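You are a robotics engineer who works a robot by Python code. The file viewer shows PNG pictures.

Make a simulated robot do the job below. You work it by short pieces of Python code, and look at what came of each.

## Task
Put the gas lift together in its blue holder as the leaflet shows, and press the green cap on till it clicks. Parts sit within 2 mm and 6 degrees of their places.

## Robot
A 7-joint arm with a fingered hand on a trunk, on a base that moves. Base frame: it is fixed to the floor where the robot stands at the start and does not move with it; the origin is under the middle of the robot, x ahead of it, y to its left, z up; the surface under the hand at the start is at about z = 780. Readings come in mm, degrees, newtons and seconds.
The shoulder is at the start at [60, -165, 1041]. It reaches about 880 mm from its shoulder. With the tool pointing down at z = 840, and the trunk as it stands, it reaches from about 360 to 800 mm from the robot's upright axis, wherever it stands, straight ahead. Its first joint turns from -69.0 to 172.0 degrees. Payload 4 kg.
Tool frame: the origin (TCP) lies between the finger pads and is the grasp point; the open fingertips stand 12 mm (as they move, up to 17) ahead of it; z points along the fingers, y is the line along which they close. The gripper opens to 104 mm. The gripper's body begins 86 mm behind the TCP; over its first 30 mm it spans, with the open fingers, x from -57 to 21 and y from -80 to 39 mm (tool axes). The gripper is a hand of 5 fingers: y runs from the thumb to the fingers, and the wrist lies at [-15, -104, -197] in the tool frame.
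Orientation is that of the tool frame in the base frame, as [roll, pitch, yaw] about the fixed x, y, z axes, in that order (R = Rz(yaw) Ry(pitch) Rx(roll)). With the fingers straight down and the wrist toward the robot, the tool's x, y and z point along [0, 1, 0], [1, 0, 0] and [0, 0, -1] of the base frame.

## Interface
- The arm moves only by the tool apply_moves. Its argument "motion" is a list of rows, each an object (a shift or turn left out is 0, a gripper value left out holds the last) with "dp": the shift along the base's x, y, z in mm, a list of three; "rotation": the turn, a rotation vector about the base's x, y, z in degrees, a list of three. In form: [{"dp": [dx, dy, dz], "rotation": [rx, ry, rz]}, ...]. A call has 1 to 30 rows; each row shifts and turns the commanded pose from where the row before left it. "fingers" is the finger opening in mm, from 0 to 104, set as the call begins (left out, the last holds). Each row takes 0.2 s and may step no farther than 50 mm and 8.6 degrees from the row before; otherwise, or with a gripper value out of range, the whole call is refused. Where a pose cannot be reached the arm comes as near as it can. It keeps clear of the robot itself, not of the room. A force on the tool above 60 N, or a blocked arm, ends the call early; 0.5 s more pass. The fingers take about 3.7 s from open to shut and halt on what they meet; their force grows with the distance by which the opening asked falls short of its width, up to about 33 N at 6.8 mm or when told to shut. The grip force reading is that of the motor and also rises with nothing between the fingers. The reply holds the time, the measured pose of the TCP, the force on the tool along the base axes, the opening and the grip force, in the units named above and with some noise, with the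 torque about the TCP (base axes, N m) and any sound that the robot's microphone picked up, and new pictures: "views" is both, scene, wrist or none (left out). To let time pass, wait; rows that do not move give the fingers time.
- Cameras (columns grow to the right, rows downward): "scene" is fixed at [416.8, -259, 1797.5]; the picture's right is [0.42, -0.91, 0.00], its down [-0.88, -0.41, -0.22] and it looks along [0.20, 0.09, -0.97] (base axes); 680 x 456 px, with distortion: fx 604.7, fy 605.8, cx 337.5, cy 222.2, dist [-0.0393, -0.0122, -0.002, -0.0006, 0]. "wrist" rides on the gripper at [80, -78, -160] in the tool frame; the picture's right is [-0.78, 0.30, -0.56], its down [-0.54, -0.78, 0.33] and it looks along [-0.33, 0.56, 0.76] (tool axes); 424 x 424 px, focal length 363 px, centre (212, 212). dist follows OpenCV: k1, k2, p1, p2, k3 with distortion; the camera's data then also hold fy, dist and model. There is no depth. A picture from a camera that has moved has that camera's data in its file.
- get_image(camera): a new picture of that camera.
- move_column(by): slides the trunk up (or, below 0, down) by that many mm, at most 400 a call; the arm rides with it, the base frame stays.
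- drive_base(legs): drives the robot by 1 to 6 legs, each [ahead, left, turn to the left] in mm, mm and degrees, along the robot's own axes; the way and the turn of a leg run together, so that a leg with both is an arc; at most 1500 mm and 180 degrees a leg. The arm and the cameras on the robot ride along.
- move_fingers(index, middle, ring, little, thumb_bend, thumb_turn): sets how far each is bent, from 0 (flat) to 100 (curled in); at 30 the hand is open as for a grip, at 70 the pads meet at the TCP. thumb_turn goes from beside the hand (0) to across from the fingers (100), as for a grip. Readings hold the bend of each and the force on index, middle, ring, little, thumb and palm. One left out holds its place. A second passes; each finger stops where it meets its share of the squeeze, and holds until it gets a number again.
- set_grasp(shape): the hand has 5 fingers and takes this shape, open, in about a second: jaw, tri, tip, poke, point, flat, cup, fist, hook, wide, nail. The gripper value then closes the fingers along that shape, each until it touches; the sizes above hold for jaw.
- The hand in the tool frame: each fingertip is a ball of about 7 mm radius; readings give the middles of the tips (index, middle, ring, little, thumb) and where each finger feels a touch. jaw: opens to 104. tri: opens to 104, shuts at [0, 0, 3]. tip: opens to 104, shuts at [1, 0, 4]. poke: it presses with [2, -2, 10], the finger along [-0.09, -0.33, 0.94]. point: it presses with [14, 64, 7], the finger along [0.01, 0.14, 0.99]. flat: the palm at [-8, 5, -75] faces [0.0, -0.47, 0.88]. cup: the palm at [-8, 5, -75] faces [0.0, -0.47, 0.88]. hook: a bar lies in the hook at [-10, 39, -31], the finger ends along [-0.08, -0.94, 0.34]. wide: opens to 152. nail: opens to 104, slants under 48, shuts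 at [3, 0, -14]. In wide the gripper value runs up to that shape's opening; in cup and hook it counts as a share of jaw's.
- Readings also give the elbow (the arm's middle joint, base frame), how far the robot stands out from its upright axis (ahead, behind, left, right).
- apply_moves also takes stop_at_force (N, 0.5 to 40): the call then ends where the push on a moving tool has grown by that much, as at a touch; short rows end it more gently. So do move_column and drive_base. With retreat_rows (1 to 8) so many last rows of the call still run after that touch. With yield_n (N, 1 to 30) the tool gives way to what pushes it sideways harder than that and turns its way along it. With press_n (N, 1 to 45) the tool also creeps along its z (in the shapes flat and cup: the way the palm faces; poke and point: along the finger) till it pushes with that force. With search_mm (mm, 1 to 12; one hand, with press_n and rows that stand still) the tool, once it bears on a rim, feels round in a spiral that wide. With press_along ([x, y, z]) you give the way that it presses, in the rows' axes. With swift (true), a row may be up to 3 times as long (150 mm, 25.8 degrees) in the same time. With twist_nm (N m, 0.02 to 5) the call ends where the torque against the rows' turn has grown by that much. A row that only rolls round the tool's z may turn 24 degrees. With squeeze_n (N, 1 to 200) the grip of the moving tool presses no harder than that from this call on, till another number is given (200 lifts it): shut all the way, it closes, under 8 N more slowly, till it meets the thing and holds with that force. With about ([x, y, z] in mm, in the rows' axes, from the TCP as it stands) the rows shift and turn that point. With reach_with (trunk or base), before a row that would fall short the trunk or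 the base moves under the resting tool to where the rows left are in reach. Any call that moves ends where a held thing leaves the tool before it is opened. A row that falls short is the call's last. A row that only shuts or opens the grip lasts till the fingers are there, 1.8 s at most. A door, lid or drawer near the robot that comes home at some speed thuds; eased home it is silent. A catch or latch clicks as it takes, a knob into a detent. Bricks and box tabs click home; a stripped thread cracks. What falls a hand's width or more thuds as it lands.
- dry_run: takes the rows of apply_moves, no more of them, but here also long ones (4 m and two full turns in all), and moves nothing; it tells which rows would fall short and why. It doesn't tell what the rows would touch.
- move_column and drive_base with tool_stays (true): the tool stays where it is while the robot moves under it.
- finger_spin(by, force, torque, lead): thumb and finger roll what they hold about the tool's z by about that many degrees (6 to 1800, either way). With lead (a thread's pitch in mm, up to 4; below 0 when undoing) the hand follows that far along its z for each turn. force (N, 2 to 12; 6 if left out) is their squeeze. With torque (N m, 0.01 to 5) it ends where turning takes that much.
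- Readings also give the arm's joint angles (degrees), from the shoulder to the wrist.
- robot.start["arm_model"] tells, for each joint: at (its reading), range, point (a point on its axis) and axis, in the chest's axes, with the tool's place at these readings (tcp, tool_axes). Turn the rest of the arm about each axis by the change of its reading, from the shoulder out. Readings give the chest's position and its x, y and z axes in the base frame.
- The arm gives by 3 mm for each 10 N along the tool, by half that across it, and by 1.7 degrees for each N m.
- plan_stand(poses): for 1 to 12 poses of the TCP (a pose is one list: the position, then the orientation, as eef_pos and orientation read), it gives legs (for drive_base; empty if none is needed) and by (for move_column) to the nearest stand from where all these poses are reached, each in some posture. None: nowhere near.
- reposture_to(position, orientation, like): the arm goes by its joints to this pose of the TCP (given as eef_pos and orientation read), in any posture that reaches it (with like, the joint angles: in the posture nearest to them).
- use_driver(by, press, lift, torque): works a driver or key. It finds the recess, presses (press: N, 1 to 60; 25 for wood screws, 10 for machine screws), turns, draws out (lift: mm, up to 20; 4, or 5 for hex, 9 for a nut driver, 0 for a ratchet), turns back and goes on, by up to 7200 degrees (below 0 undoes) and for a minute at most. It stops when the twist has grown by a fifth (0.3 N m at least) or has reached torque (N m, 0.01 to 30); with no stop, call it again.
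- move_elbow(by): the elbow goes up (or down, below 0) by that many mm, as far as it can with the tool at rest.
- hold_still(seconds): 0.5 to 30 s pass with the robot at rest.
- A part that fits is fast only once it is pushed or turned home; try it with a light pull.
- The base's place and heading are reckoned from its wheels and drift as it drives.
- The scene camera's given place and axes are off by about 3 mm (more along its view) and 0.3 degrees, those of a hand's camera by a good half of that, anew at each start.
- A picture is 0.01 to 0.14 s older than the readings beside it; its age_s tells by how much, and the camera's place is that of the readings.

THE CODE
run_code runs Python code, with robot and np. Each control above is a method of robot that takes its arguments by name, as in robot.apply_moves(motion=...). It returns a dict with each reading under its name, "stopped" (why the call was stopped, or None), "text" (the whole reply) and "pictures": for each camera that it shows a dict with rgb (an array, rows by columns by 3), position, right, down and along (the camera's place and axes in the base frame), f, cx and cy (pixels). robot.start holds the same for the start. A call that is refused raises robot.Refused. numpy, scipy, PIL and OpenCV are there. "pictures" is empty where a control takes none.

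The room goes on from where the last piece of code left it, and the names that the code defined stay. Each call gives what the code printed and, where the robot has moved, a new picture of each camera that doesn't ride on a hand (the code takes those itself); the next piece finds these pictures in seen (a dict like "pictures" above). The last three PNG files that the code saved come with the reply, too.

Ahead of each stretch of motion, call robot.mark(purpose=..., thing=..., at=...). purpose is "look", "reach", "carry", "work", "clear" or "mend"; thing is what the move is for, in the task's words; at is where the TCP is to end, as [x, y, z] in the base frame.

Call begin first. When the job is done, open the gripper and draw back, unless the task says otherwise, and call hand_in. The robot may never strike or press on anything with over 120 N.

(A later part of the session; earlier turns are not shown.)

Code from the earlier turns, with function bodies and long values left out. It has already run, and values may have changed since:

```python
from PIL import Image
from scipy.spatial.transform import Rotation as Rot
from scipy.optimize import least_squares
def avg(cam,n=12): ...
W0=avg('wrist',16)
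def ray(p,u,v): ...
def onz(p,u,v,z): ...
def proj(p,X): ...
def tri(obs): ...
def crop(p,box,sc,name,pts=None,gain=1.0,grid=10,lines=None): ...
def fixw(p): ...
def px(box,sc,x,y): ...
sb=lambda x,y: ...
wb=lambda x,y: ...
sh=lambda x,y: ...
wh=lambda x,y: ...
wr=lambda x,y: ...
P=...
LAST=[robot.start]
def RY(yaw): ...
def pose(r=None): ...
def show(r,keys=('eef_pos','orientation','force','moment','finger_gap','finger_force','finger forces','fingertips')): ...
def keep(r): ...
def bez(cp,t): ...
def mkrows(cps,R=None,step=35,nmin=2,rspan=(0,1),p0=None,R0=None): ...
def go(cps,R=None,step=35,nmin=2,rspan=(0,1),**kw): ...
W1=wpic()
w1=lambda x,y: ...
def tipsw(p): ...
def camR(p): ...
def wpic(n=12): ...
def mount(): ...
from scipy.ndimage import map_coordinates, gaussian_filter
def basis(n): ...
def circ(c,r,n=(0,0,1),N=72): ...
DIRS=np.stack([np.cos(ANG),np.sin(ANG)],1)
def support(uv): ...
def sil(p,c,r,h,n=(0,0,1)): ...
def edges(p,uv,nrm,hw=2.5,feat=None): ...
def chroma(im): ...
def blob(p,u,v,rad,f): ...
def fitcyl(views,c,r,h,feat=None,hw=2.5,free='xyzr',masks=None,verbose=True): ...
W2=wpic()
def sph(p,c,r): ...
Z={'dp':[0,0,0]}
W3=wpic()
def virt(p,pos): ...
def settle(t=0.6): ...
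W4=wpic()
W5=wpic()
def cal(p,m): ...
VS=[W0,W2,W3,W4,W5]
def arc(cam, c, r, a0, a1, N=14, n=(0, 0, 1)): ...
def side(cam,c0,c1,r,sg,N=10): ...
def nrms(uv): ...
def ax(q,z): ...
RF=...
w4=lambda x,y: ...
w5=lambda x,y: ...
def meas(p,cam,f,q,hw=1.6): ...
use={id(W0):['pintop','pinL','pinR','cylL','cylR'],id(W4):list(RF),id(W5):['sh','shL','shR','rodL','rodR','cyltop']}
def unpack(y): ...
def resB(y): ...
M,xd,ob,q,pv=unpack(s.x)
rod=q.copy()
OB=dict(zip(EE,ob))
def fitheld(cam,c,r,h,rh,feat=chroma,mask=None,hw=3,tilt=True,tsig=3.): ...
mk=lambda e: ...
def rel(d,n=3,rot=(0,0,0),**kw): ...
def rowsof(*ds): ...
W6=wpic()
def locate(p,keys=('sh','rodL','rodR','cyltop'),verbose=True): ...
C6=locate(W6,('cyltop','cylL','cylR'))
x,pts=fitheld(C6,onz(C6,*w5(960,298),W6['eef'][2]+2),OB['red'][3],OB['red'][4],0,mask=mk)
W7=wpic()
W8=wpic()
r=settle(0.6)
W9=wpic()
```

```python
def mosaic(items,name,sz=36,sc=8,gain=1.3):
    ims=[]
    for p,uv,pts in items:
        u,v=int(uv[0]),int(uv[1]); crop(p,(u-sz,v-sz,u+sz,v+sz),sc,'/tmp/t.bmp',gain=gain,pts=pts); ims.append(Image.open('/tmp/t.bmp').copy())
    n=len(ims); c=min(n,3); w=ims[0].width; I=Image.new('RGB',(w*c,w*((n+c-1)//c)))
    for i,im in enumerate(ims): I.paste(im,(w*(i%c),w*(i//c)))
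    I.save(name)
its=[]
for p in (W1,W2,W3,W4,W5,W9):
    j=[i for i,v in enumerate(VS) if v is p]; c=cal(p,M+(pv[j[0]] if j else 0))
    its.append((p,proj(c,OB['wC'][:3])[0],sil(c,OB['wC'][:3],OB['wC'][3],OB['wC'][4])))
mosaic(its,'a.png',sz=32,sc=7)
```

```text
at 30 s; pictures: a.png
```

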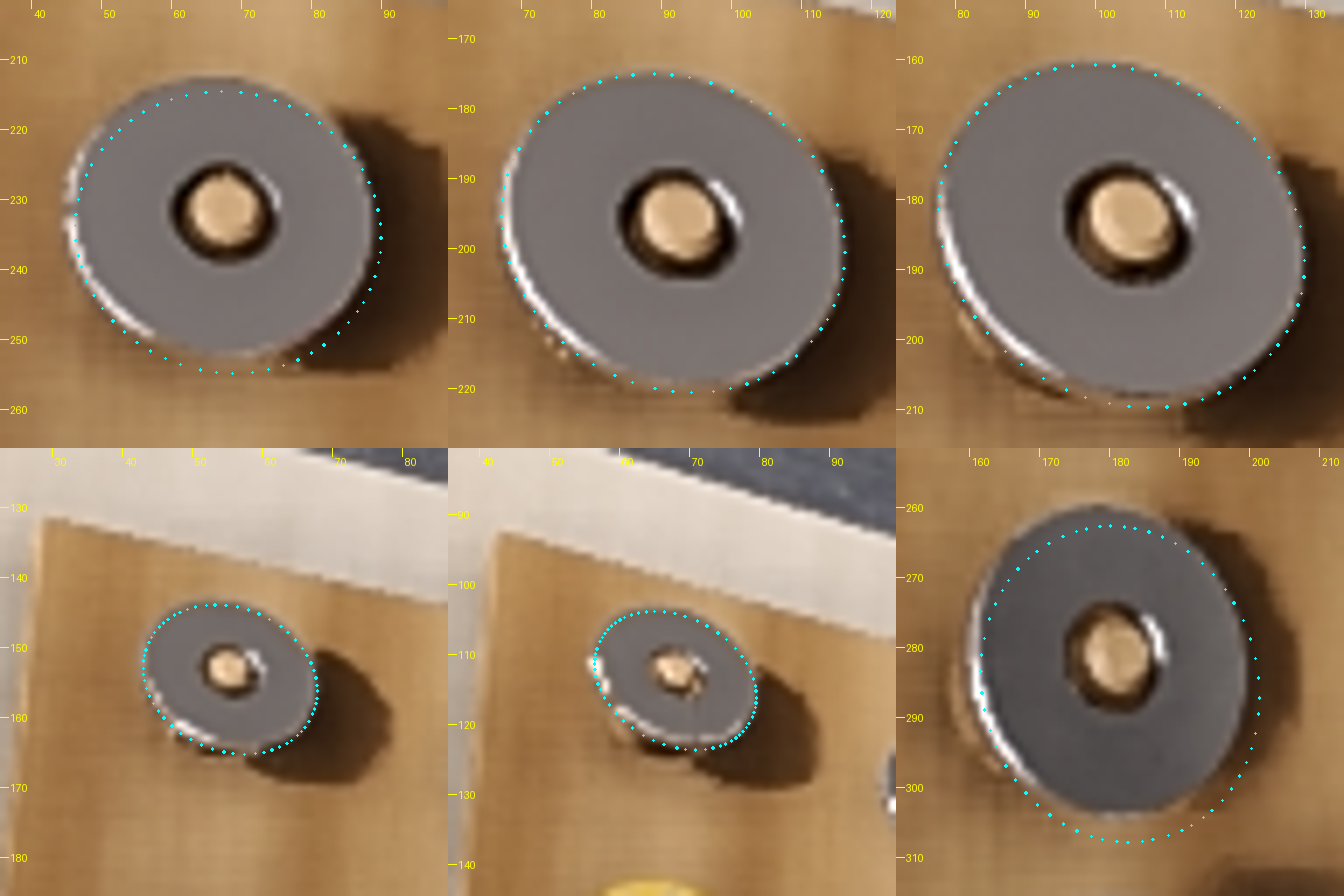

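```python
def fitface(cam,c,r,hw=4):
    # top face of a washer: strongest step out of the grey face, free circle in its plane
    x=np.r_[c,r].astype(float)
    for it in range(4):
        uv=sil(cam,x[:3],x[3],0)
        if it<2: e,g,ok=edges(cam,uv,DIRS,hw,chroma)
        else: e,ok=faceedge(cam,uv,DIRS)
        s=least_squares(lambda y:((sil(cam,[y[0],y[1],x[2]],y[2],0)-e)*DIRS).sum(1)[ok],x[[0,1,3]],loss='cauchy',f_scale=0.3); x[[0,1,3]]=s.x
    return x,(e,None,ok),np.median(abs(s.fun))
def faceedge(p,uv,nrm):
    s=np.arange(-3.5,2.6,0.1); Q=uv[:,None,:]+s[None,:,None]*nrm[:,None,:]
    V=np.stack([map_coordinates(p['rgb'][...,k],[Q[...,1],Q[...,0]],order=3,mode='nearest') for k in range(3)],-1)
    G=np.linalg.norm(V[:,8:]-V[:,:-8],axis=-1); ss=s[4:-4]; out=[];ok=[]
    for g in G:
        pk=[i for i in range(1,len(g)-1) if g[i]>=g[i-1] and g[i]>g[i+1] and g[i]>0.55*g.max() and g[i]>8]
        ok.append(bool(pk)); out.append(ss[pk[0]] if pk else 0)
    return uv+np.array(out)[:,None]*nrm,np.array(ok)&(uv.min(1)>4)&(uv.max(1)<419)
VS=[W0,W1,W2,W3,W4,W5,W6,W8,W9]
Dm=[];pv0=[]
for p in VS:
    c=cal(p,M); uv=proj(c,xd); rad=3.6*p['f']/((xd.mean(0)-p['position'])@p['along'])*0.85
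    o=np.array([blob(p,*a,rad,lambda c:c[:,2]-c[:,0]) for a in uv]); sft=np.median(o-uv,0)
    o=np.array([blob(p,*a,rad,lambda c:c[:,2]-c[:,0]) for a in uv+sft]); sft=np.median(o-uv,0)
    ok=np.linalg.norm(o-uv-sft,axis=1)<0.6; Dm.append((o,ok)); print(sft,ok.sum())
    pv0.append([0,0,0,np.degrees(sft[1]/400),-np.degrees(sft[0]/400),0])
pv0=np.array(pv0); C0={id(p):cal(p,M+d) for p,d in zip(VS,pv0)}
vis={'wA':[W0,W1,W2,W4,W5,W6,W8],'wB':[W0,W1,W2,W3,W4,W5,W6,W8],'wC':[W1,W2,W3,W4,W5,W6,W8,W9],'green':[W0,W1,W2,W3,W4,W5,W6,W8],'red':[W0,W1,W2]}
EE={}
for k,vs in vis.items():
    x=OB[k].copy();E=[];rr=[]
    for p in vs:
        if k[0]=='w':
            x[4]=0; y,e,m=fitface(C0[id(p)],x[:3],12.2,3); E.append(e); rr.append((round(y[3],2),round(m,2)))
        else: E.append(fitcyl([C0[id(p)]],x[:3],x[3],x[4],chroma,hw=3,free='xyr',verbose=False)[1][0])
    EE[k]=(x,vs,E); print(k,np.array(rr).T)
use[id(W8)]=['pintop','pinL','pinR','sh','shL','shR']; use[id(W6)]=['cyltop']
RM=[]
for p in (W0,W4,W5,W6,W8):
    c=locate(p,use[id(p)],False); RM+=[(p,k,*meas(p,c,RF[k],rod,1.3)) for k in use[id(p)]]
nv=len(VS)
def unpack(y):
    return y[:6],y[6:30].reshape(8,3),y[30:55].reshape(-1,5),y[55:68],y[68:].reshape(-1,6)
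def resB(y):
    m,xd,ob,q,pv=unpack(y); w=0.45
    out=[m[:3]/1.7*w,m[3:]/0.17*w,(pv[:,:3]/0.6*w).ravel(),(pv[:,3:]/0.12*w).ravel(),q[11:]/0.15*w,[(q[4]-(ob[4,2]-ob[4,4])-127.1)/0.8*w]]
    C={id(p):cal(p,m+d) for p,d in zip(VS,pv)}
    o2=[]
    for (o,ok),p in zip(Dm,VS): o2.append((proj(C[id(p)],xd)-o)[ok].ravel())
    for o,(k,(x,vs,E)) in zip(ob,EE.items()):
        out.append([(o[4]-x[4])*0.5])
        for p,(e,g,ok) in zip(vs,E): o2.append(0.6*((sil(C[id(p)],o[:3],o[3],o[4] if x[4] else 0)-e)*DIRS).sum(1)[ok])
    for p,k,e,n,ok in RM: o2.append(((RF[k](C[id(p)],q)-e)*n).sum(1)[ok])
    o2=np.concatenate(o2); o2=o2/(1+(o2/0.4)**2)**0.25
    return np.concatenate(out+[o2])
y0=np.r_[M,xd.ravel(),np.concatenate([v[0] for v in EE.values()]),rod,pv0.ravel()]
s=least_squares(resB,y0,max_nfev=15)
M,xd,ob,q,pv=unpack(s.x)
print('M',M,'\nyel',xd.mean(0),np.linalg.norm(xd-xd.mean(0),axis=1).mean(),'\n',list(EE),'\n',ob,'\nrod',q,'\n',pv,np.median(abs(s.fun)))
rod=q.copy(); OB=dict(zip(EE,ob))
T,Rm=mount(); print(T.mean(0),T.std(0),(Rm*Rm.mean().inv()).as_rotvec(degrees=True).std(0))
def tcp_of(p,d):
    T,Rm=mount(); c=cal(p,d); R=camR(c)*Rm.mean().inv(); return c['position']-R.apply(T.mean(0)),R
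for p,d in zip(VS,pv): print(p['eef'],tcp_of(p,0*d)[0],tcp_of(p,d)[0])
```

```text
[-0.56  0.25] 8
[-0.97 -1.64] 8
[0.6  1.86] 8
[-0.55 -1.8 ] 8
[-0.26 -0.34] 8
[0.44 0.15] 8
[-0.72  0.05] 8
[0.64 0.59] 8
[-2.04 -3.02] 6
wA [[12.61 12.52 12.62 12.43 12.5  12.49 13.01]
 [ 0.18  0.23  0.22  0.15  0.16  0.2   0.15]]
wB [[12.48 12.75 12.68 12.76 12.76 12.53 12.71 12.57]
 [ 0.19  0.17  0.24  0.17  0.19  0.23  0.19  0.2 ]]
wC [[12.64 12.61 12.6  12.72 12.75 12.69 13.06 12.58]
 [ 0.23  0.21  0.21  0.21  0.22  0.2   0.19  0.12]]
green []
red []
M [ 0.19 -0.34  0.27 -0.05 -0.05 -0.12] 
yel [645.03   8.02 804.75] 8.750794308677138 
 ['wA', 'wB', 'wC', 'green', 'red'] 
 [[710.61  43.61 788.72  12.73   0.  ]
 [658.97 -46.44 788.98  12.73   0.  ]
 [662.15  60.6  800.8   12.76  -0.  ]
 [699.48 -66.74 808.94   8.56  10.52]
 [699.53  -0.05 803.28  13.    15.83]] 
rod [ 616.21 -176.42  993.71  968.74  914.18    3.96    5.98   13.77    5.46   11.43    2.7    -0.02   -0.03] 
 [[ 0.03  0.05  0.08  0.03 -0.02  0.11]
 [ 0.26  0.26  0.07 -0.03  0.06 -0.01]
 [-0.3  -0.83  0.42  0.17 -0.08 -0.12]
 [ 0.03  0.25  0.08 -0.06  0.05  0.02]
 [ 0.14 -0.02 -0.13 -0.07 -0.   -0.  ]
 [-0.46  0.03  0.16 -0.02 -0.05  0.03]
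 [ 0.29  0.34 -0.3  -0.01  0.06  0.02]
 [-0.18 -0.5  -0.18  0.01 -0.06 -0.07]
 [ 0.21  0.37 -0.18 -0.05  0.03 -0.04]] 0.12183046119199224
[  80.66  -77.78 -159.92] [0.59 0.79 0.94] [0.06 0.04 0.05]
[ 498.4 -156.   954.3] [ 497.85 -156.36  953.66] [ 497.92 -156.27  953.54]
[702.2   6.2 865.9] [701.4    5.32 866.51] [701.73   4.85 866.61]
[698.3  -0.9 821.7] [698.16  -2.36 822.15] [698.36  -0.82 821.95]
[699.    0.6 802.3] [698.58   0.42 802.1 ] [698.66  -0.05 802.  ]
[ 640.7 -123.2 1021.1] [ 641.14 -122.28 1022.18] [ 641.1  -122.54 1022.31]
[ 614.2 -172.1 1019. ] [ 614.36 -172.44 1020.26] [ 613.95 -172.29 1019.76]
[ 614.5 -175.   988.8] [ 615.11 -173.51  987.49] [ 615.21 -174.07  987.85]
[ 614.  -173.  1017.4] [ 614.26 -174.38 1016.06] [ 613.98 -173.81 1016.19]
[662.3  57.2 823.4] [662.04  57.95 824.04] [662.07  57.3  824.2 ]
at 30 s; pictures: none, as the robot has not moved
```

```python
robot.mark(purpose='reach',thing='washer',at=[662.3,59.6,804.3])
r=keep(robot.apply_moves(motion=rowsof((.1,1.3,-5),(0,1,-7),(0,0,-5),(0,0,-2.5)),stop_at_force=3)); print(r['stopped'])
if r['stopped'] is None:
    r=keep(robot.apply_moves(motion=[Z],fingers=0,squeeze_n=6))
r=settle(); show(r)
W10=wpic()
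crop(W10,(150,225,260,345),8,'b.png',gain=1.3)
```

```text
None
stopped: None
eef_pos: [662.1, 60.3, 803.9]
orientation: [179.9, -0.1, 135.1]
force: [-1.3, 0.2, 0.7]
mean force: [-0.68, -0.23, 0.68]
moment: [0.02, 0.0, -0.01]
finger_gap: 13.4
finger_force: 2.8
bend: [66.0, 66.0, 98.0, 100.0, 65.0, 100.0]
finger forces: [1.2, 0.0, 0.0, 0.0, 1.8, 0.1]
fingertips: [[8.9, 11.7, 4.8], [-9.2, 13.3, 3.0], [-24.8, -6.7, -60.2], [-35.8, -6.4, -65.6], [-0.4, -13.8, 2.6]]
touch: [[5.1, 7.2, 3.9], -, -, -, [-0.3, -6.9, 3.6]]
at 34 s; pictures: scene, b.png
```

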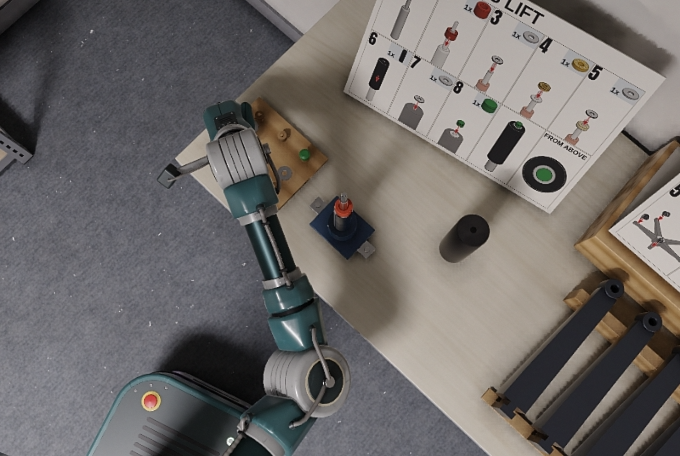

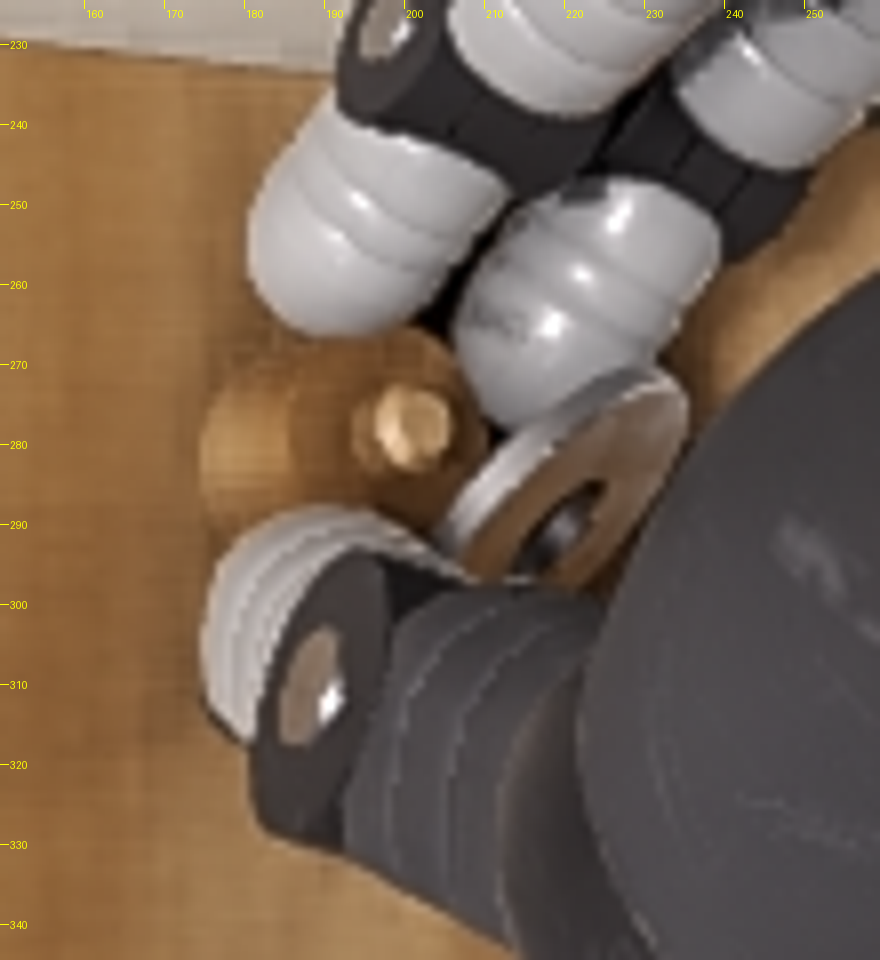

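```python
r=settle(0.5); show(r)
W11=wpic()
crop(W11,(0,0,424,424),2.5,'a.png',gain=1.3,grid=20)
crop(W11,(170,245,250,325),12,'b.png',gain=1.5)
```

```text
stopped: None
eef_pos: [662.1, 60.3, 803.8]
orientation: [180.0, -0.1, 135.1]
force: [-0.7, 0.4, 0.0]
mean force: [-0.85, 0.32, -0.06]
moment: [0.01, 0.03, -0.03]
finger_gap: 13.4
finger_force: 2.6
bend: [67.0, 66.0, 98.0, 100.0, 64.0, 100.0]
finger forces: [1.5, 0.2, 0.0, 0.0, 2.0, 0.0]
fingertips: [[9.0, 10.8, 3.8], [-9.2, 13.3, 3.0], [-24.8, -6.7, -60.2], [-35.8, -6.4, -65.6], [-0.4, -13.0, 2.4]]
touch: [[5.1, 5.9, 4.3], -, -, -, [0.2, -6.8, 4.2]]
at 34 s; pictures: scene, a.png, b.png
```

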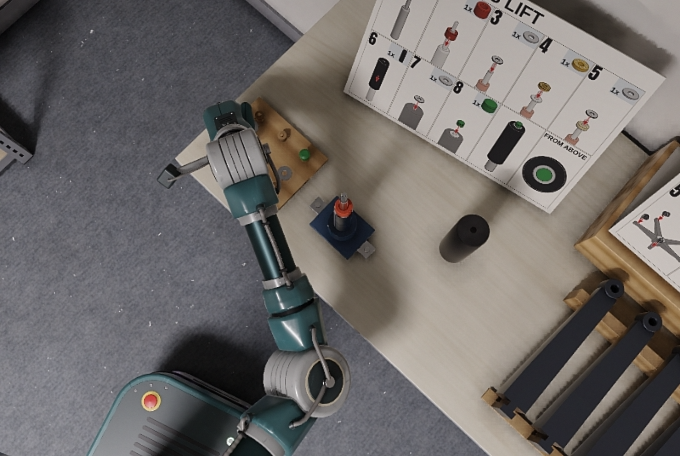

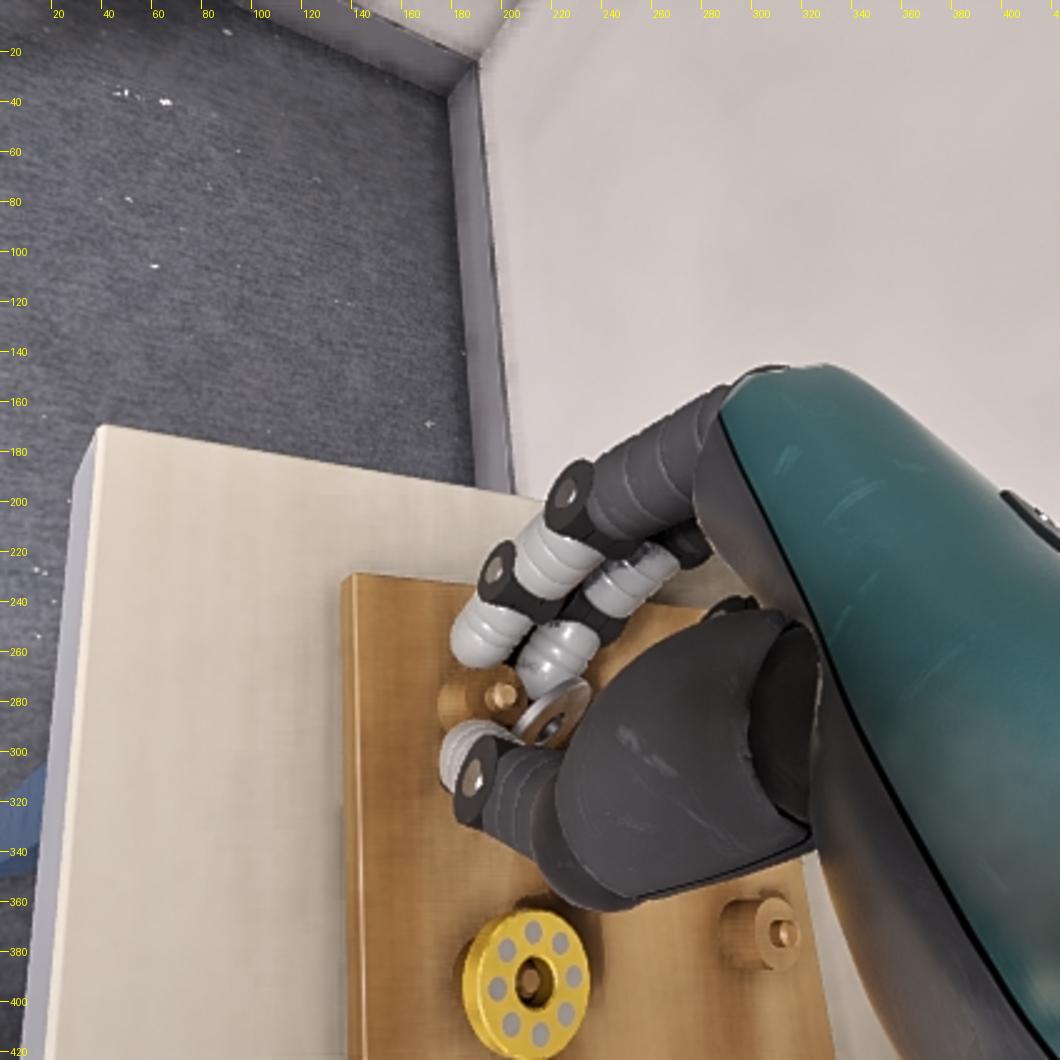

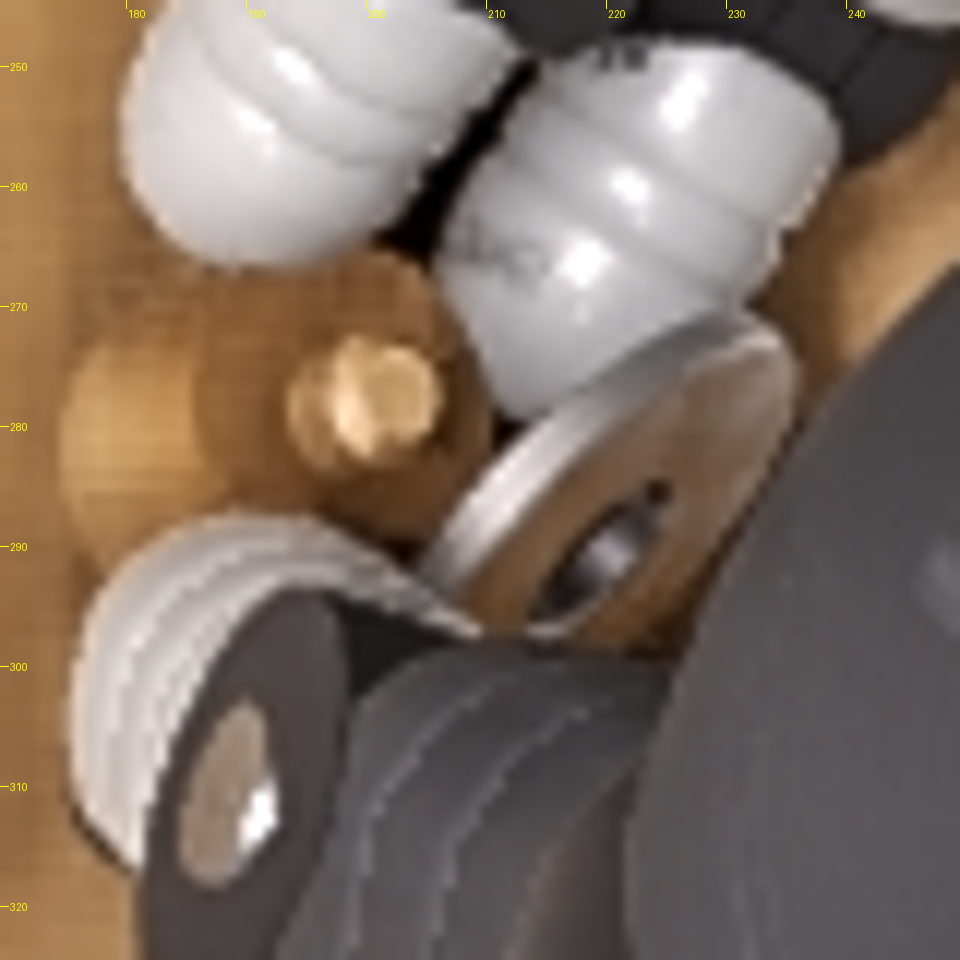

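```python
def locdots(p,verbose=True):
    c=cal(p,M); uv=proj(c,xd); rad=3.6*p['f']/((xd.mean(0)-p['position'])@p['along'])*0.85
    o=np.array([blob(p,*a,rad,lambda c:c[:,2]-c[:,0]) for a in uv]); sft=np.median(o-uv,0)
    o=np.array([blob(p,*a,rad,lambda c:c[:,2]-c[:,0]) for a in uv+sft]); sft=np.median(o-uv,0)
    ok=np.linalg.norm(o-uv-sft,axis=1)<0.6
    s=least_squares(lambda d:np.r_[(proj(cal(p,M+d),xd)-o)[ok].ravel(),d[:3]/.6*.45,d[3:]/.12*.45],np.zeros(6))
    if verbose: print('corr',s.x,ok.sum())
    return cal(p,M+s.x),s.x
C11,d11=locdots(W11)
f=lambda x,y:px((170,245),12,x,y)
face=np.array([f(*a) for a in [(447,600),(500,530),(560,463),(630,400),(700,355),(750,345),(785,365),(792,410),(770,470),(720,550),(670,610)]])
hole=np.array([f(*a) for a in [(668,483),(668,520),(630,575),(580,620),(528,620),(550,570),(600,517),(640,488)]])
back=np.array([f(*a) for a in [(425,565),(480,475),(540,420),(620,355),(690,315)]])
def nv_(y): return np.array([np.cos(y[4])*np.cos(y[3]),np.cos(y[4])*np.sin(y[3]),np.sin(y[4])])
def dist(pts,cur): return np.linalg.norm(pts[:,None]-cur[None],axis=2).min(1)
def res(y):
    n=nv_(y); return np.r_[dist(face,proj(C11,circ(y[:3],12.75,n,1500))),dist(hole,proj(C11,circ(y[:3],4.5,n,800))),dist(back,proj(C11,circ(y[:3]-y[5]*n,12.9,n,1500)))]
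s=least_squares(res,np.r_[onz(C11,219.5,290.5,799),np.radians([-63,32]),2.5],diff_step=1e-5,x_scale=[1,1,1,.05,.05,1]); y=s.x
print(y[:3],np.degrees(y[3:5]),y[5],np.abs(s.fun).mean())
cc=circ(y[:3]-y[5]*nv_(y),13,nv_(y)); print('lowest',cc[cc[:,2].argmin()],'highest',cc[cc[:,2].argmax()])
print('tips',tipsw(W11)[[0,1,4]],'tcp',tcp_of(W11,d11)[0])
print('post top',onz(C11,*f(343,400),798.5),'pin top',onz(C11,*f(392,395),802.5), 'post r',np.linalg.norm(onz(C11,*f(343,400),798.5)-onz(C11,*f(195,400),798.5)))
```

```text
corr [ 1.23  0.36 -0.16 -0.05  0.15 -0.07] 8
[674.97  49.96 795.37] [-81.53  34.3 ] 2.06956594494021 0.1653715872222277
lowest [675.84  44.41 783.47] highest [673.59  58.89 804.94]
tips [[663.34  74.31 800.02]
 [678.    63.23 800.78]
 [653.2   50.81 801.4 ]] tcp [662.57  59.14 803.55]
post top [661.98  61.   798.5 ] pin top [661.8   60.48 802.5 ] post r 7.705186993019733
at 34 s; pictures: none, as the robot has not moved
```

```python
robot.mark(purpose='mend',thing='washer',at=[662,60,804])
r=keep(robot.apply_moves(motion=[Z],fingers=40))
r=settle(0.7); show(r)
W12=wpic()
crop(W12,(140,215,280,355),7,'b.png',gain=1.4)
```

```text
stopped: None
eef_pos: [662.3, 60.1, 803.6]
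orientation: [179.9, -0.1, 135.1]
force: [-0.1, -0.1, 0.0]
mean force: [-0.07, 0.1, 0.19]
moment: [0.02, -0.03, 0.03]
finger_gap: 39.7
finger_force: 0.1
bend: [54.0, 55.0, 95.0, 96.0, 53.0, 100.0]
finger forces: [0.0, 0.0, 0.1, 0.0, 0.0, 0.1]
fingertips: [[9.2, 26.9, 3.9], [-9.2, 26.7, 3.8], [-25.3, -7.4, -54.2], [-37.4, -8.1, -61.5], [-0.3, -28.6, 2.7]]
at 36 s; pictures: scene, b.png
```

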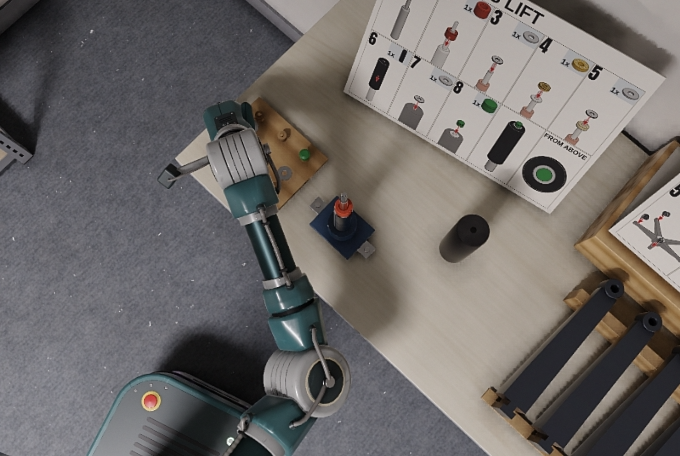

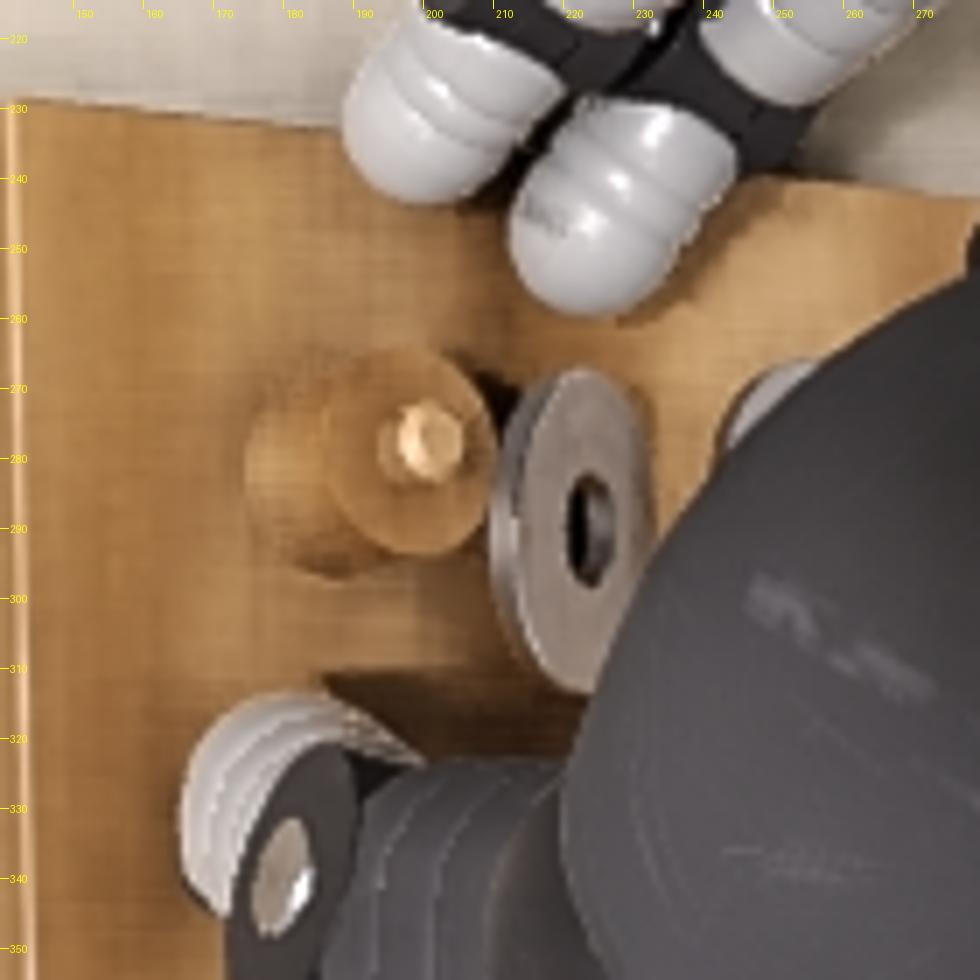

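```python
C12,d12=locdots(W12)
f=lambda x,y:px((140,215),7,x,y)
face=np.array([f(*a) for a in [(590,370),(550,400),(528,460),(520,540),(527,610),(550,670),(582,692),(620,390),(642,440),(653,510)]])
hole=np.array([f(*a) for a in [(588,476),(568,505),(570,555),(592,587),(610,555),(609,505)]])
back=np.array([f(*a) for a in [(520,405),(498,465),(490,530),(497,600),(520,655)]])
def res(y):
    n=nv_(y); cc=circ(y[:3]-y[5]*n,12.9,n,1500)
    return np.r_[dist(face,proj(C12,circ(y[:3],12.75,n,1500))),dist(hole,proj(C12,circ(y[:3],4.5,n,800))),dist(back,proj(C12,cc)),cc[:,2].min()-787.2]
s=least_squares(res,np.r_[onz(C12,223.5,290.5,795),np.radians([-20,58]),2.],diff_step=1e-5,x_scale=[1,1,1,.05,.05,1]); y=s.x
print(y[:3],np.degrees(y[3:5]),y[5],np.abs(s.fun).mean())
cc=circ(y[:3]-y[5]*nv_(y),13,nv_(y)); print('lowest',cc[cc[:,2].argmin()],'highest',cc[cc[:,2].argmax()])
print('tips',tipsw(W12)[[0,1,4]],'tcp',tcp_of(W12,d12)[0])
print('board edge',onz(C12,*f(15,97),787.4),onz(C12,*f(960,190),787.4))
```

```text
corr [ 1.21  0.37 -0.16 -0.05  0.14 -0.08] 6
[677.79  49.42 795.58] [-35.83  59.82] 2.2689211748321507 0.15668480825184794
lowest [686.23  43.88 787.09] highest [667.5   56.3  800.15]
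tips [[674.77  85.66 799.76]
 [687.66  72.53 799.83]
 [642.32  39.64 800.85]] tcp [662.8   59.02 803.44]
board edge [645.13  96.41 787.4 ] [742.31  65.66 787.4 ]
at 36 s; pictures: none, as the robot has not moved
```

```python
robot.mark(purpose='mend',thing='washer',at=[687,59.5,800])
r=keep(robot.apply_moves(motion=rowsof((6,1.5,-1),(6,1.3,-1),(3.7,.4,-.3),(3,-1,-.5),(3,-1.1,-.5),(3,-1.2,-.5)),stop_at_force=3)); show(r)
r=settle(0.5)
W13=wpic()
crop(W13,(120,215,280,355),7,'b.png',gain=1.4)
```

```text
stopped: None
eef_pos: [685.6, 59.8, 800.2]
orientation: [179.8, 0.0, 135.1]
force: [0.2, -0.5, 2.1]
moment: [0.03, -0.01, -0.02]
finger_gap: 40.5
finger_force: 0.1
bend: [54.0, 55.0, 95.0, 96.0, 53.0, 100.0]
finger forces: [0.0, 1.7, 0.0, 0.0, 0.9, 0.0]
fingertips: [[9.2, 26.9, 3.9], [-9.2, 26.7, 3.8], [-25.3, -7.4, -54.2], [-37.4, -8.1, -61.5], [-0.3, -28.6, 2.7]]
touch: [-, [-12.5, 25.9, 11.5], -, -, [3.0, -30.5, 11.2]]
joints allow a turn about the tool's z of: [110.0, -50.0]
at 39 s; pictures: scene, b.png
```

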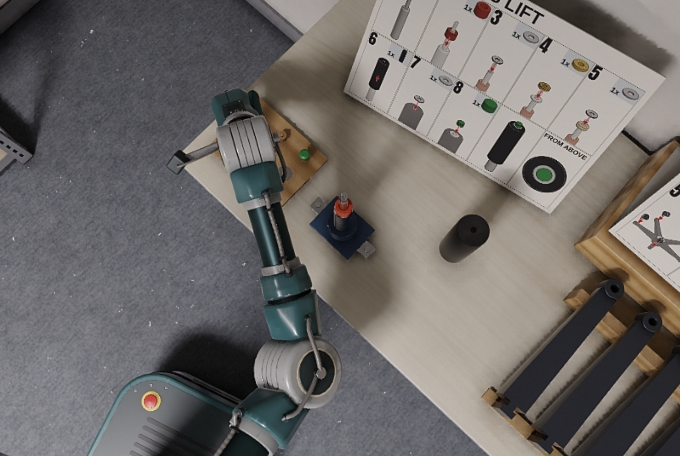

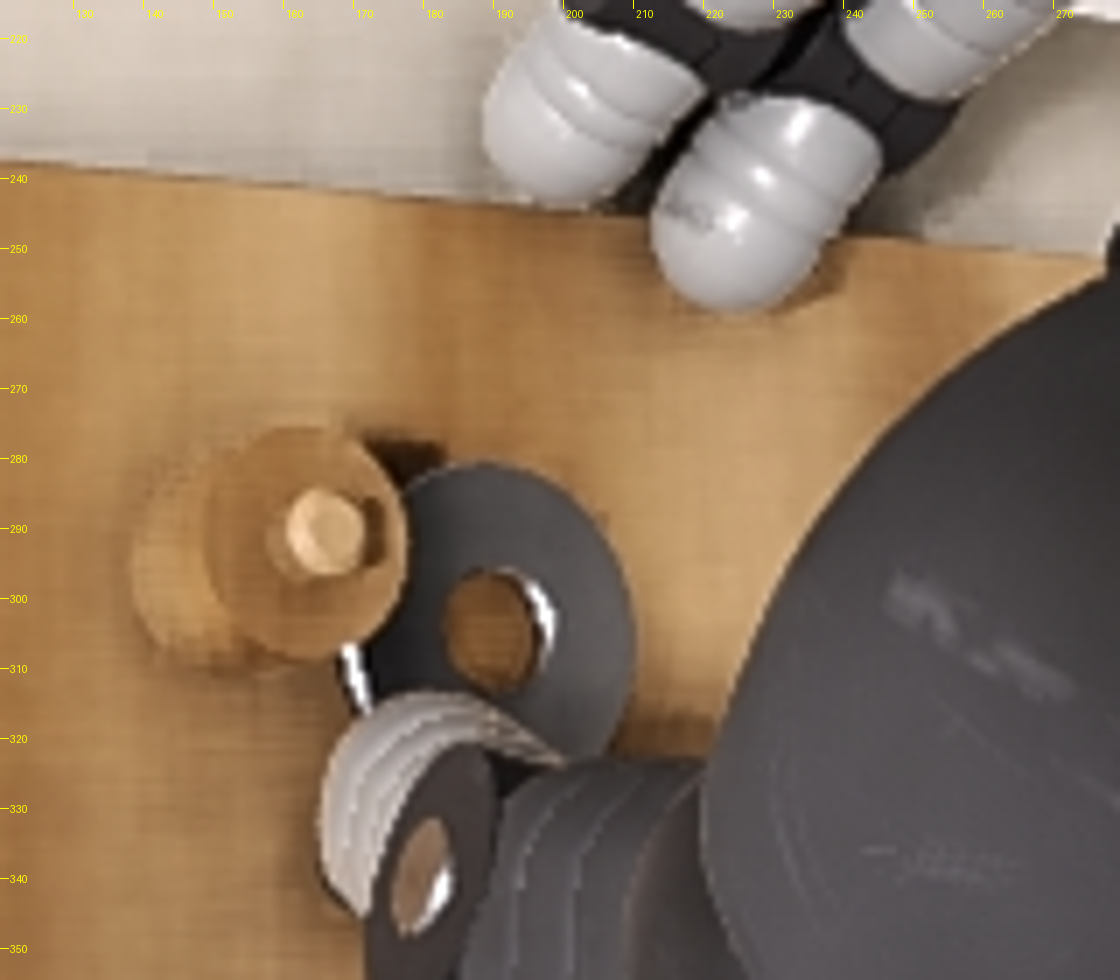

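```python
C13,d13=locdots(W13)
cw,_,m=fitface(C13,onz(C13,190.5,304,789.2),12.75,3); print(cw,m)
robot.mark(purpose='reach',thing='washer',at=[float(cw[0]),float(cw[1]),790])
r=go([[685,59,825],[cw[0]+2,cw[1],832]],RY(150),step=20,rspan=(0.35,1))
r=keep(robot.set_grasp(shape='nail')); show(r)
r=keep(robot.apply_moves(motion=rowsof((0,0,-2),(0,0,-3),(0,0,-3),(0,0,-2),(0,0,0)),fingers=36)); show(r)
r=settle(0.6); show(r)
W14=wpic()
crop(W14,(130,200,290,360),7,'b.png',gain=1.4,pts=np.concatenate([sph(W14,c,7) for c in tipsw(W14)[[0,1,4]]]))
```

```text
Traceback (most recent call last):
  File "code30", line 2, in <module>
    C13,d13=locdots(W13)
            ~~~~~~~^^^^^
  File "code26", line 4, in locdots
    o=np.array([blob(p,*a,rad,lambda c:c[:,2]-c[:,0]) for a in uv]); sft=np.median(o-uv,0)
                ~~~~^^^^^^^^^^^^^^^^^^^^^^^^^^^^^^^^^
  File "code9", line 30, in blob
    m=(xx-u)**2+(yy-v)**2<rad**2; F=f(p['rgb'][m]); lo,hi=np.percentile(F,[20,95]); w=np.clip((F-lo)/(hi-lo)-0.25,0,0.5)
                                                          ~~~~~~~~~~~~~^^^^^^^^^^^
IndexError: index -1 is out of bounds for axis 0 with size 0
at 39 s; pictures: none, as the robot has not moved
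```

```python
def locdots(p,verbose=True):
    c=cal(p,M); uv=proj(c,xd); rad=3.6*p['f']/((xd.mean(0)-p['position'])@p['along'])*0.85
    ins=(uv.min(1)>8)&(uv.max(1)<415)
    if ins.sum()<3: print('no dots'); return c,np.zeros(6)
    uv=uv[ins]; X=xd[ins]
    o=np.array([blob(p,*a,rad,lambda c:c[:,2]-c[:,0]) for a in uv]); sft=np.median(o-uv,0)
    o=np.array([blob(p,*a,rad,lambda c:c[:,2]-c[:,0]) for a in uv+sft]); sft=np.median(o-uv,0)
    ok=np.linalg.norm(o-uv-sft,axis=1)<0.6
    s=least_squares(lambda d:np.r_[(proj(cal(p,M+d),X)-o)[ok].ravel(),d[:3]/.6*.45,d[3:]/.12*.45],np.zeros(6))
    if verbose: print('corr',s.x,ok.sum())
    return cal(p,M+s.x),s.x
C13,d13=locdots(W13)
cw,_,m=fitface(C13,onz(C13,190.5,304,789.2),12.75,3); print(cw,m)
robot.mark(purpose='reach',thing='washer',at=[float(cw[0]),float(cw[1]),790])
r=go([[685,59,825],[cw[0]+2,cw[1],832]],RY(150),step=20,rspan=(0.35,1))
r=keep(robot.set_grasp(shape='nail')); show(r)
r=keep(robot.apply_moves(motion=rowsof((0,0,-2),(0,0,-3),(0,0,-3),(0,0,-2),(0,0,0)),fingers=36)); show(r)
r=settle(0.6); show(r)
W14=wpic()
crop(W14,(130,200,290,360),7,'b.png',gain=1.4,pts=np.concatenate([sph(W14,c,7) for c in tipsw(W14)[[0,1,4]]]))
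```

```text
corr [ 0.99  0.23 -0.03 -0.03  0.11 -0.06] 3
[680.39  49.21 789.2   12.48] 0.31453400988830993
stopped: None
eef_pos: [683.6, 50.0, 830.0]
orientation: [-179.9, 0.2, 149.7]
force: [-0.6, -0.2, 0.1]
moment: [0.03, 0.0, 0.03]
finger_gap: 98.4
finger_force: 0.1
bend: [30.0, 92.0, 95.0, 96.0, 34.0, 99.0]
finger forces: [0.1, 0.1, 0.0, 0.1, 0.0, 0.0]
fingertips: [[0.7, 57.8, 2.6], [-8.4, -4.0, -45.1], [-25.3, -7.4, -54.2], [-37.4, -8.1, -61.5], [-0.9, -57.7, 2.2]]
stopped: None
eef_pos: [684.4, 48.2, 820.5]
orientation: [-179.9, 0.2, 149.7]
force: [-0.2, 0.8, 0.2]
moment: [0.03, 0.0, 0.01]
finger_gap: 39.8
finger_force: 3.6
bend: [67.0, 93.0, 95.0, 96.0, 43.0, 100.0]
finger forces: [0.0, 0.0, 0.0, 0.1, 0.0, 0.0]
fingertips: [[2.0, 25.5, -13.4], [-9.0, -3.8, -48.2], [-25.4, -7.9, -56.7], [-35.9, -7.4, -62.0], [1.7, -28.6, -15.3]]
joints allow a turn about the tool's z of: [130.0, -30.0]
stopped: None
eef_pos: [684.4, 48.1, 820.7]
orientation: [-179.9, 0.2, 149.7]
force: [0.3, -0.6, -0.6]
mean force: [0.17, -0.23, -0.01]
moment: [-0.02, 0.04, 0.01]
finger_gap: 36.0
finger_force: 0.1
bend: [67.0, 93.0, 95.0, 96.0, 47.0, 100.0]
finger forces: [0.1, 0.0, 0.0, 0.0, 0.1, 0.0]
fingertips: [[2.6, 24.9, -14.2], [-9.2, -4.3, -47.4], [-25.6, -7.3, -54.8], [-36.9, -8.3, -60.9], [1.1, -25.6, -15.1]]
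at 44 s; pictures: scene, b.png
```

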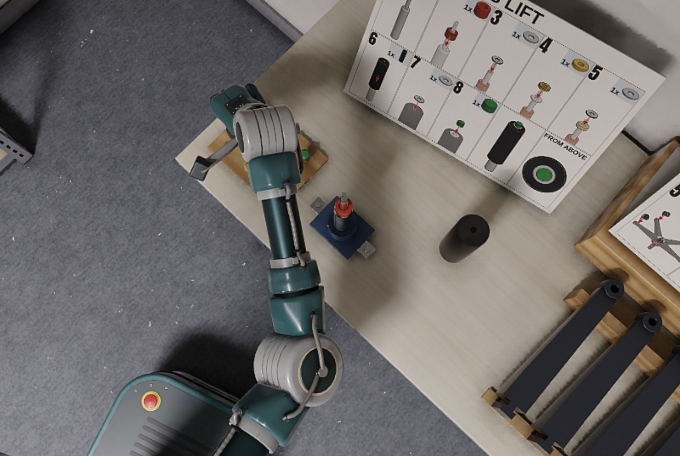

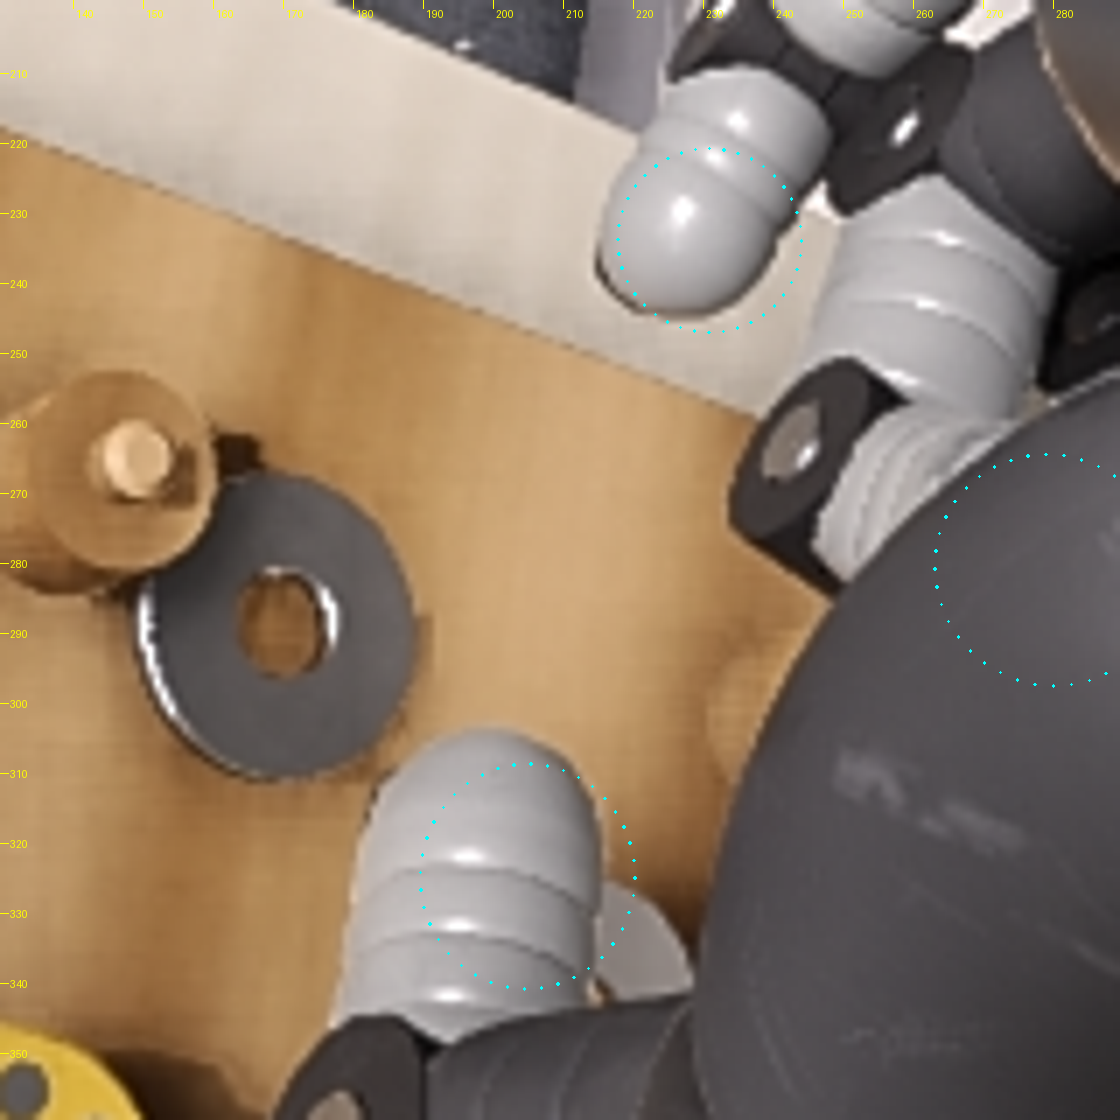

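```python
C14,d14=locdots(W14)
cw,_,m=fitface(C14,onz(C14,170,288.5,789.2),12.75,3); print(cw,m)
def toolcam():
    T,Rm=mount(); A=Rm.mean().as_matrix()
    return cal({'position':T.mean(0),'right':A[:,0],'down':A[:,1],'along':A[:,2],'f':W0['f'],'cx':211.5,'cy':211.5},M)
TC=toolcam(); print(TC['position'])
def onx(p,u,v,x):
    d=ray(p,u,v); return p['position']+d*(x-p['position'][0])/d[0]
t,R=tcp_of(W14,d14); print(t,'washer in tool',R.inv().apply(cw[:3]-t),'bearing',R.inv().apply(xd.mean(0)-cw[:3]))
print(onz(TC,227,233,-14.2),onz(TC,199,320,-15.1))
crop(W14,(120,200,300,424),5,'b.png',gain=1.4,pts=np.concatenate([sph(TC,c,7) for c in W14['tips'][[0,4]]]+[proj(TC,[[1.5,-25.6-s*np.sin(a),-15.1-s*np.cos(a)] for s in (10,20,30) for a in np.radians([30,45,60])])]))
```

```text
corr [-0.03  0.75 -0.3  -0.11 -0.01 -0.02] 8
[680.27  49.25 789.2   12.63] 0.23189167891715531
[  80.88  -77.33 -159.53]
[683.99  48.61 821.12] washer in tool [ 3.66 -1.22 31.91] bearing [  9.75 -53.38 -15.43]
[  4.15  22.52 -14.2 ] [  3.98 -26.25 -15.1 ]
at 44 s; pictures: b.png
```

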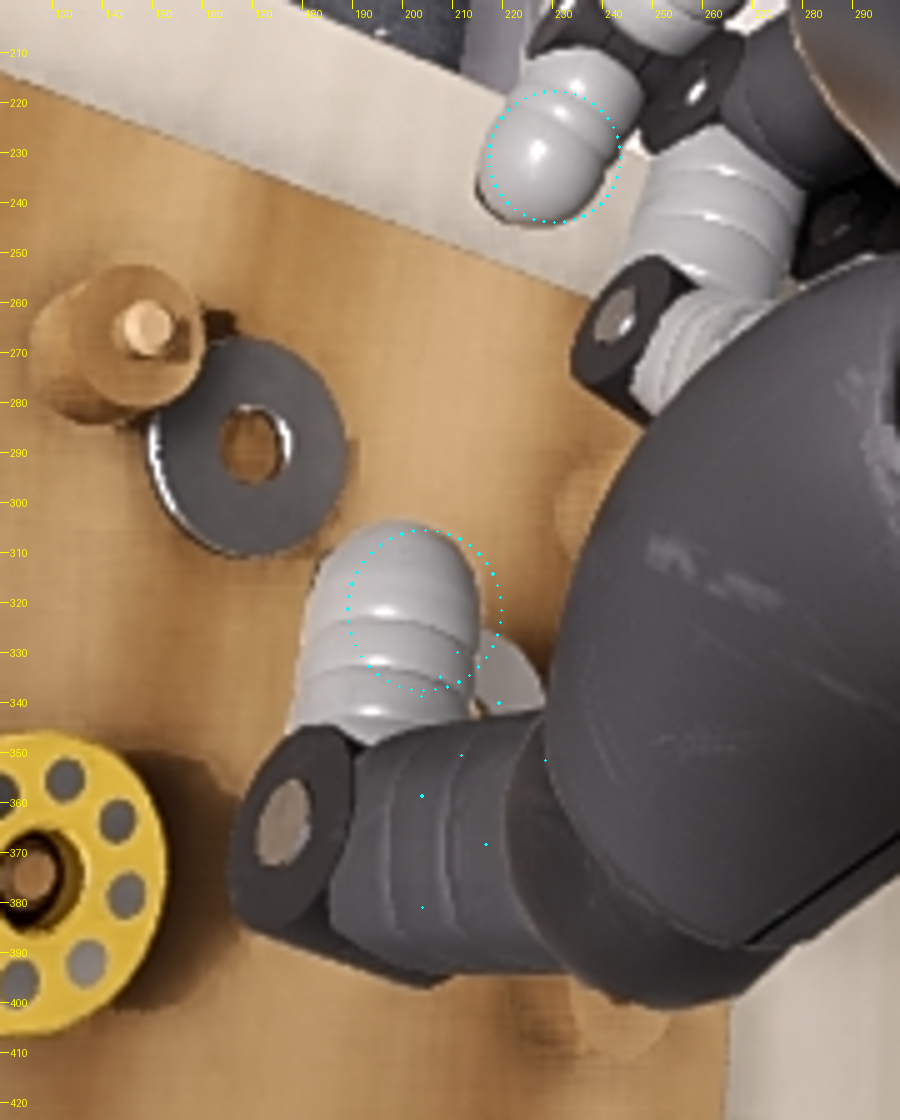

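```python
for x in (10,12,14): print('thumb joint',onx(TC,176,364,x))
for x in (-3,-1,1): print('middle joint',onx(TC,242.5,263,x))
print('index joint',onx(TC,230,201,10))
PV={id(p):d for p,d in zip(VS,pv)}
cv=lambda p:cal(p,M+PV[id(p)])
g=lambda x,y:px((0,0),2.5,x,y)
posts={}
for k,a,b in (('post1',g(304,418),g(324,324)),('post2',g(302,522),g(325,419)),('post3',g(121,627),g(160,497))):
    posts[k]=tri([(cv(W0),*P[k][1]),(cv(W4),*a),(cv(W5),*b)]); print(k,posts[k])
print(R.inv().apply(posts['post1'][0]-OB['wA'][:3]),R.inv().apply(posts['post2'][0]-OB['wA'][:3]))
print(LAST[0]['elbow'],LAST[0]['joint angles'])
AM=robot.start['arm_model']
def fk(q,r=None):
    r=r or LAST[0]
    pts=np.array(AM['point']+[AM['tcp']],float); axs=np.array(AM['axis'],float); Rt=Rot.from_matrix(np.array(AM['tool_axes']).T)
    for i in range(7):
        Ri=Rot.from_rotvec(axs[i]/np.linalg.norm(axs[i])*np.radians(q[i]-AM['at'][i]))
        pts[i+1:]=pts[i]+Ri.apply(pts[i+1:]-pts[i]); Rt=Ri*Rt
        if i<6: axs[i+1:]=Ri.apply(axs[i+1:])
    A=np.array(r['chest axes']); return pts@A+r['chest position'],axs@A
print(fk(LAST[0]['joint angles'])[0])
```

```text
thumb joint [ 10.   -48.34 -19.69]
thumb joint [ 12.   -49.15 -23.64]
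thumb joint [ 14.   -49.97 -27.58]
middle joint [ -3.     5.06 -25.79]
middle joint [ -1.     3.1  -28.98]
middle joint [  1.     1.14 -32.17]
index joint [ 10.    39.38 -16.71]
post1 (array([734.11,  37.91, 799.54]), [array([0.1, 0.3]), array([-0.2, -0. ]), array([ 0.2, -0.2])])
post2 (array([716.13, -14.41, 800.64]), [array([0.2, 0.5]), array([ 0.3, -0. ]), array([-0.1, -0.4])])
post3 (array([626.85, -43.87, 803.31]), [array([0.5, 0.3]), array([ 0.4, -0.8]), array([-0.6,  0.3])])
[-23.23   6.82 -10.76] [-33.92 -47.46 -11.66]
[381.3, -214.0, 939.5] [70.0, 11.3, -51.6, 59.6, 68.7, -72.7, -23.8]
[[  60.7   -93.9  1042.27]
 [  60.7  -163.9  1042.37]
 [ 154.66 -183.9  1008.1 ]
 [ 381.01 -215.28  938.63]
 [ 472.59 -168.72  956.92]
 [ 641.06  -45.93 1019.27]
 [ 657.91  -17.62  975.2 ]
 [ 681.38   50.61  821.56]]
at 44 s; pictures: none, as the robot has not moved
```

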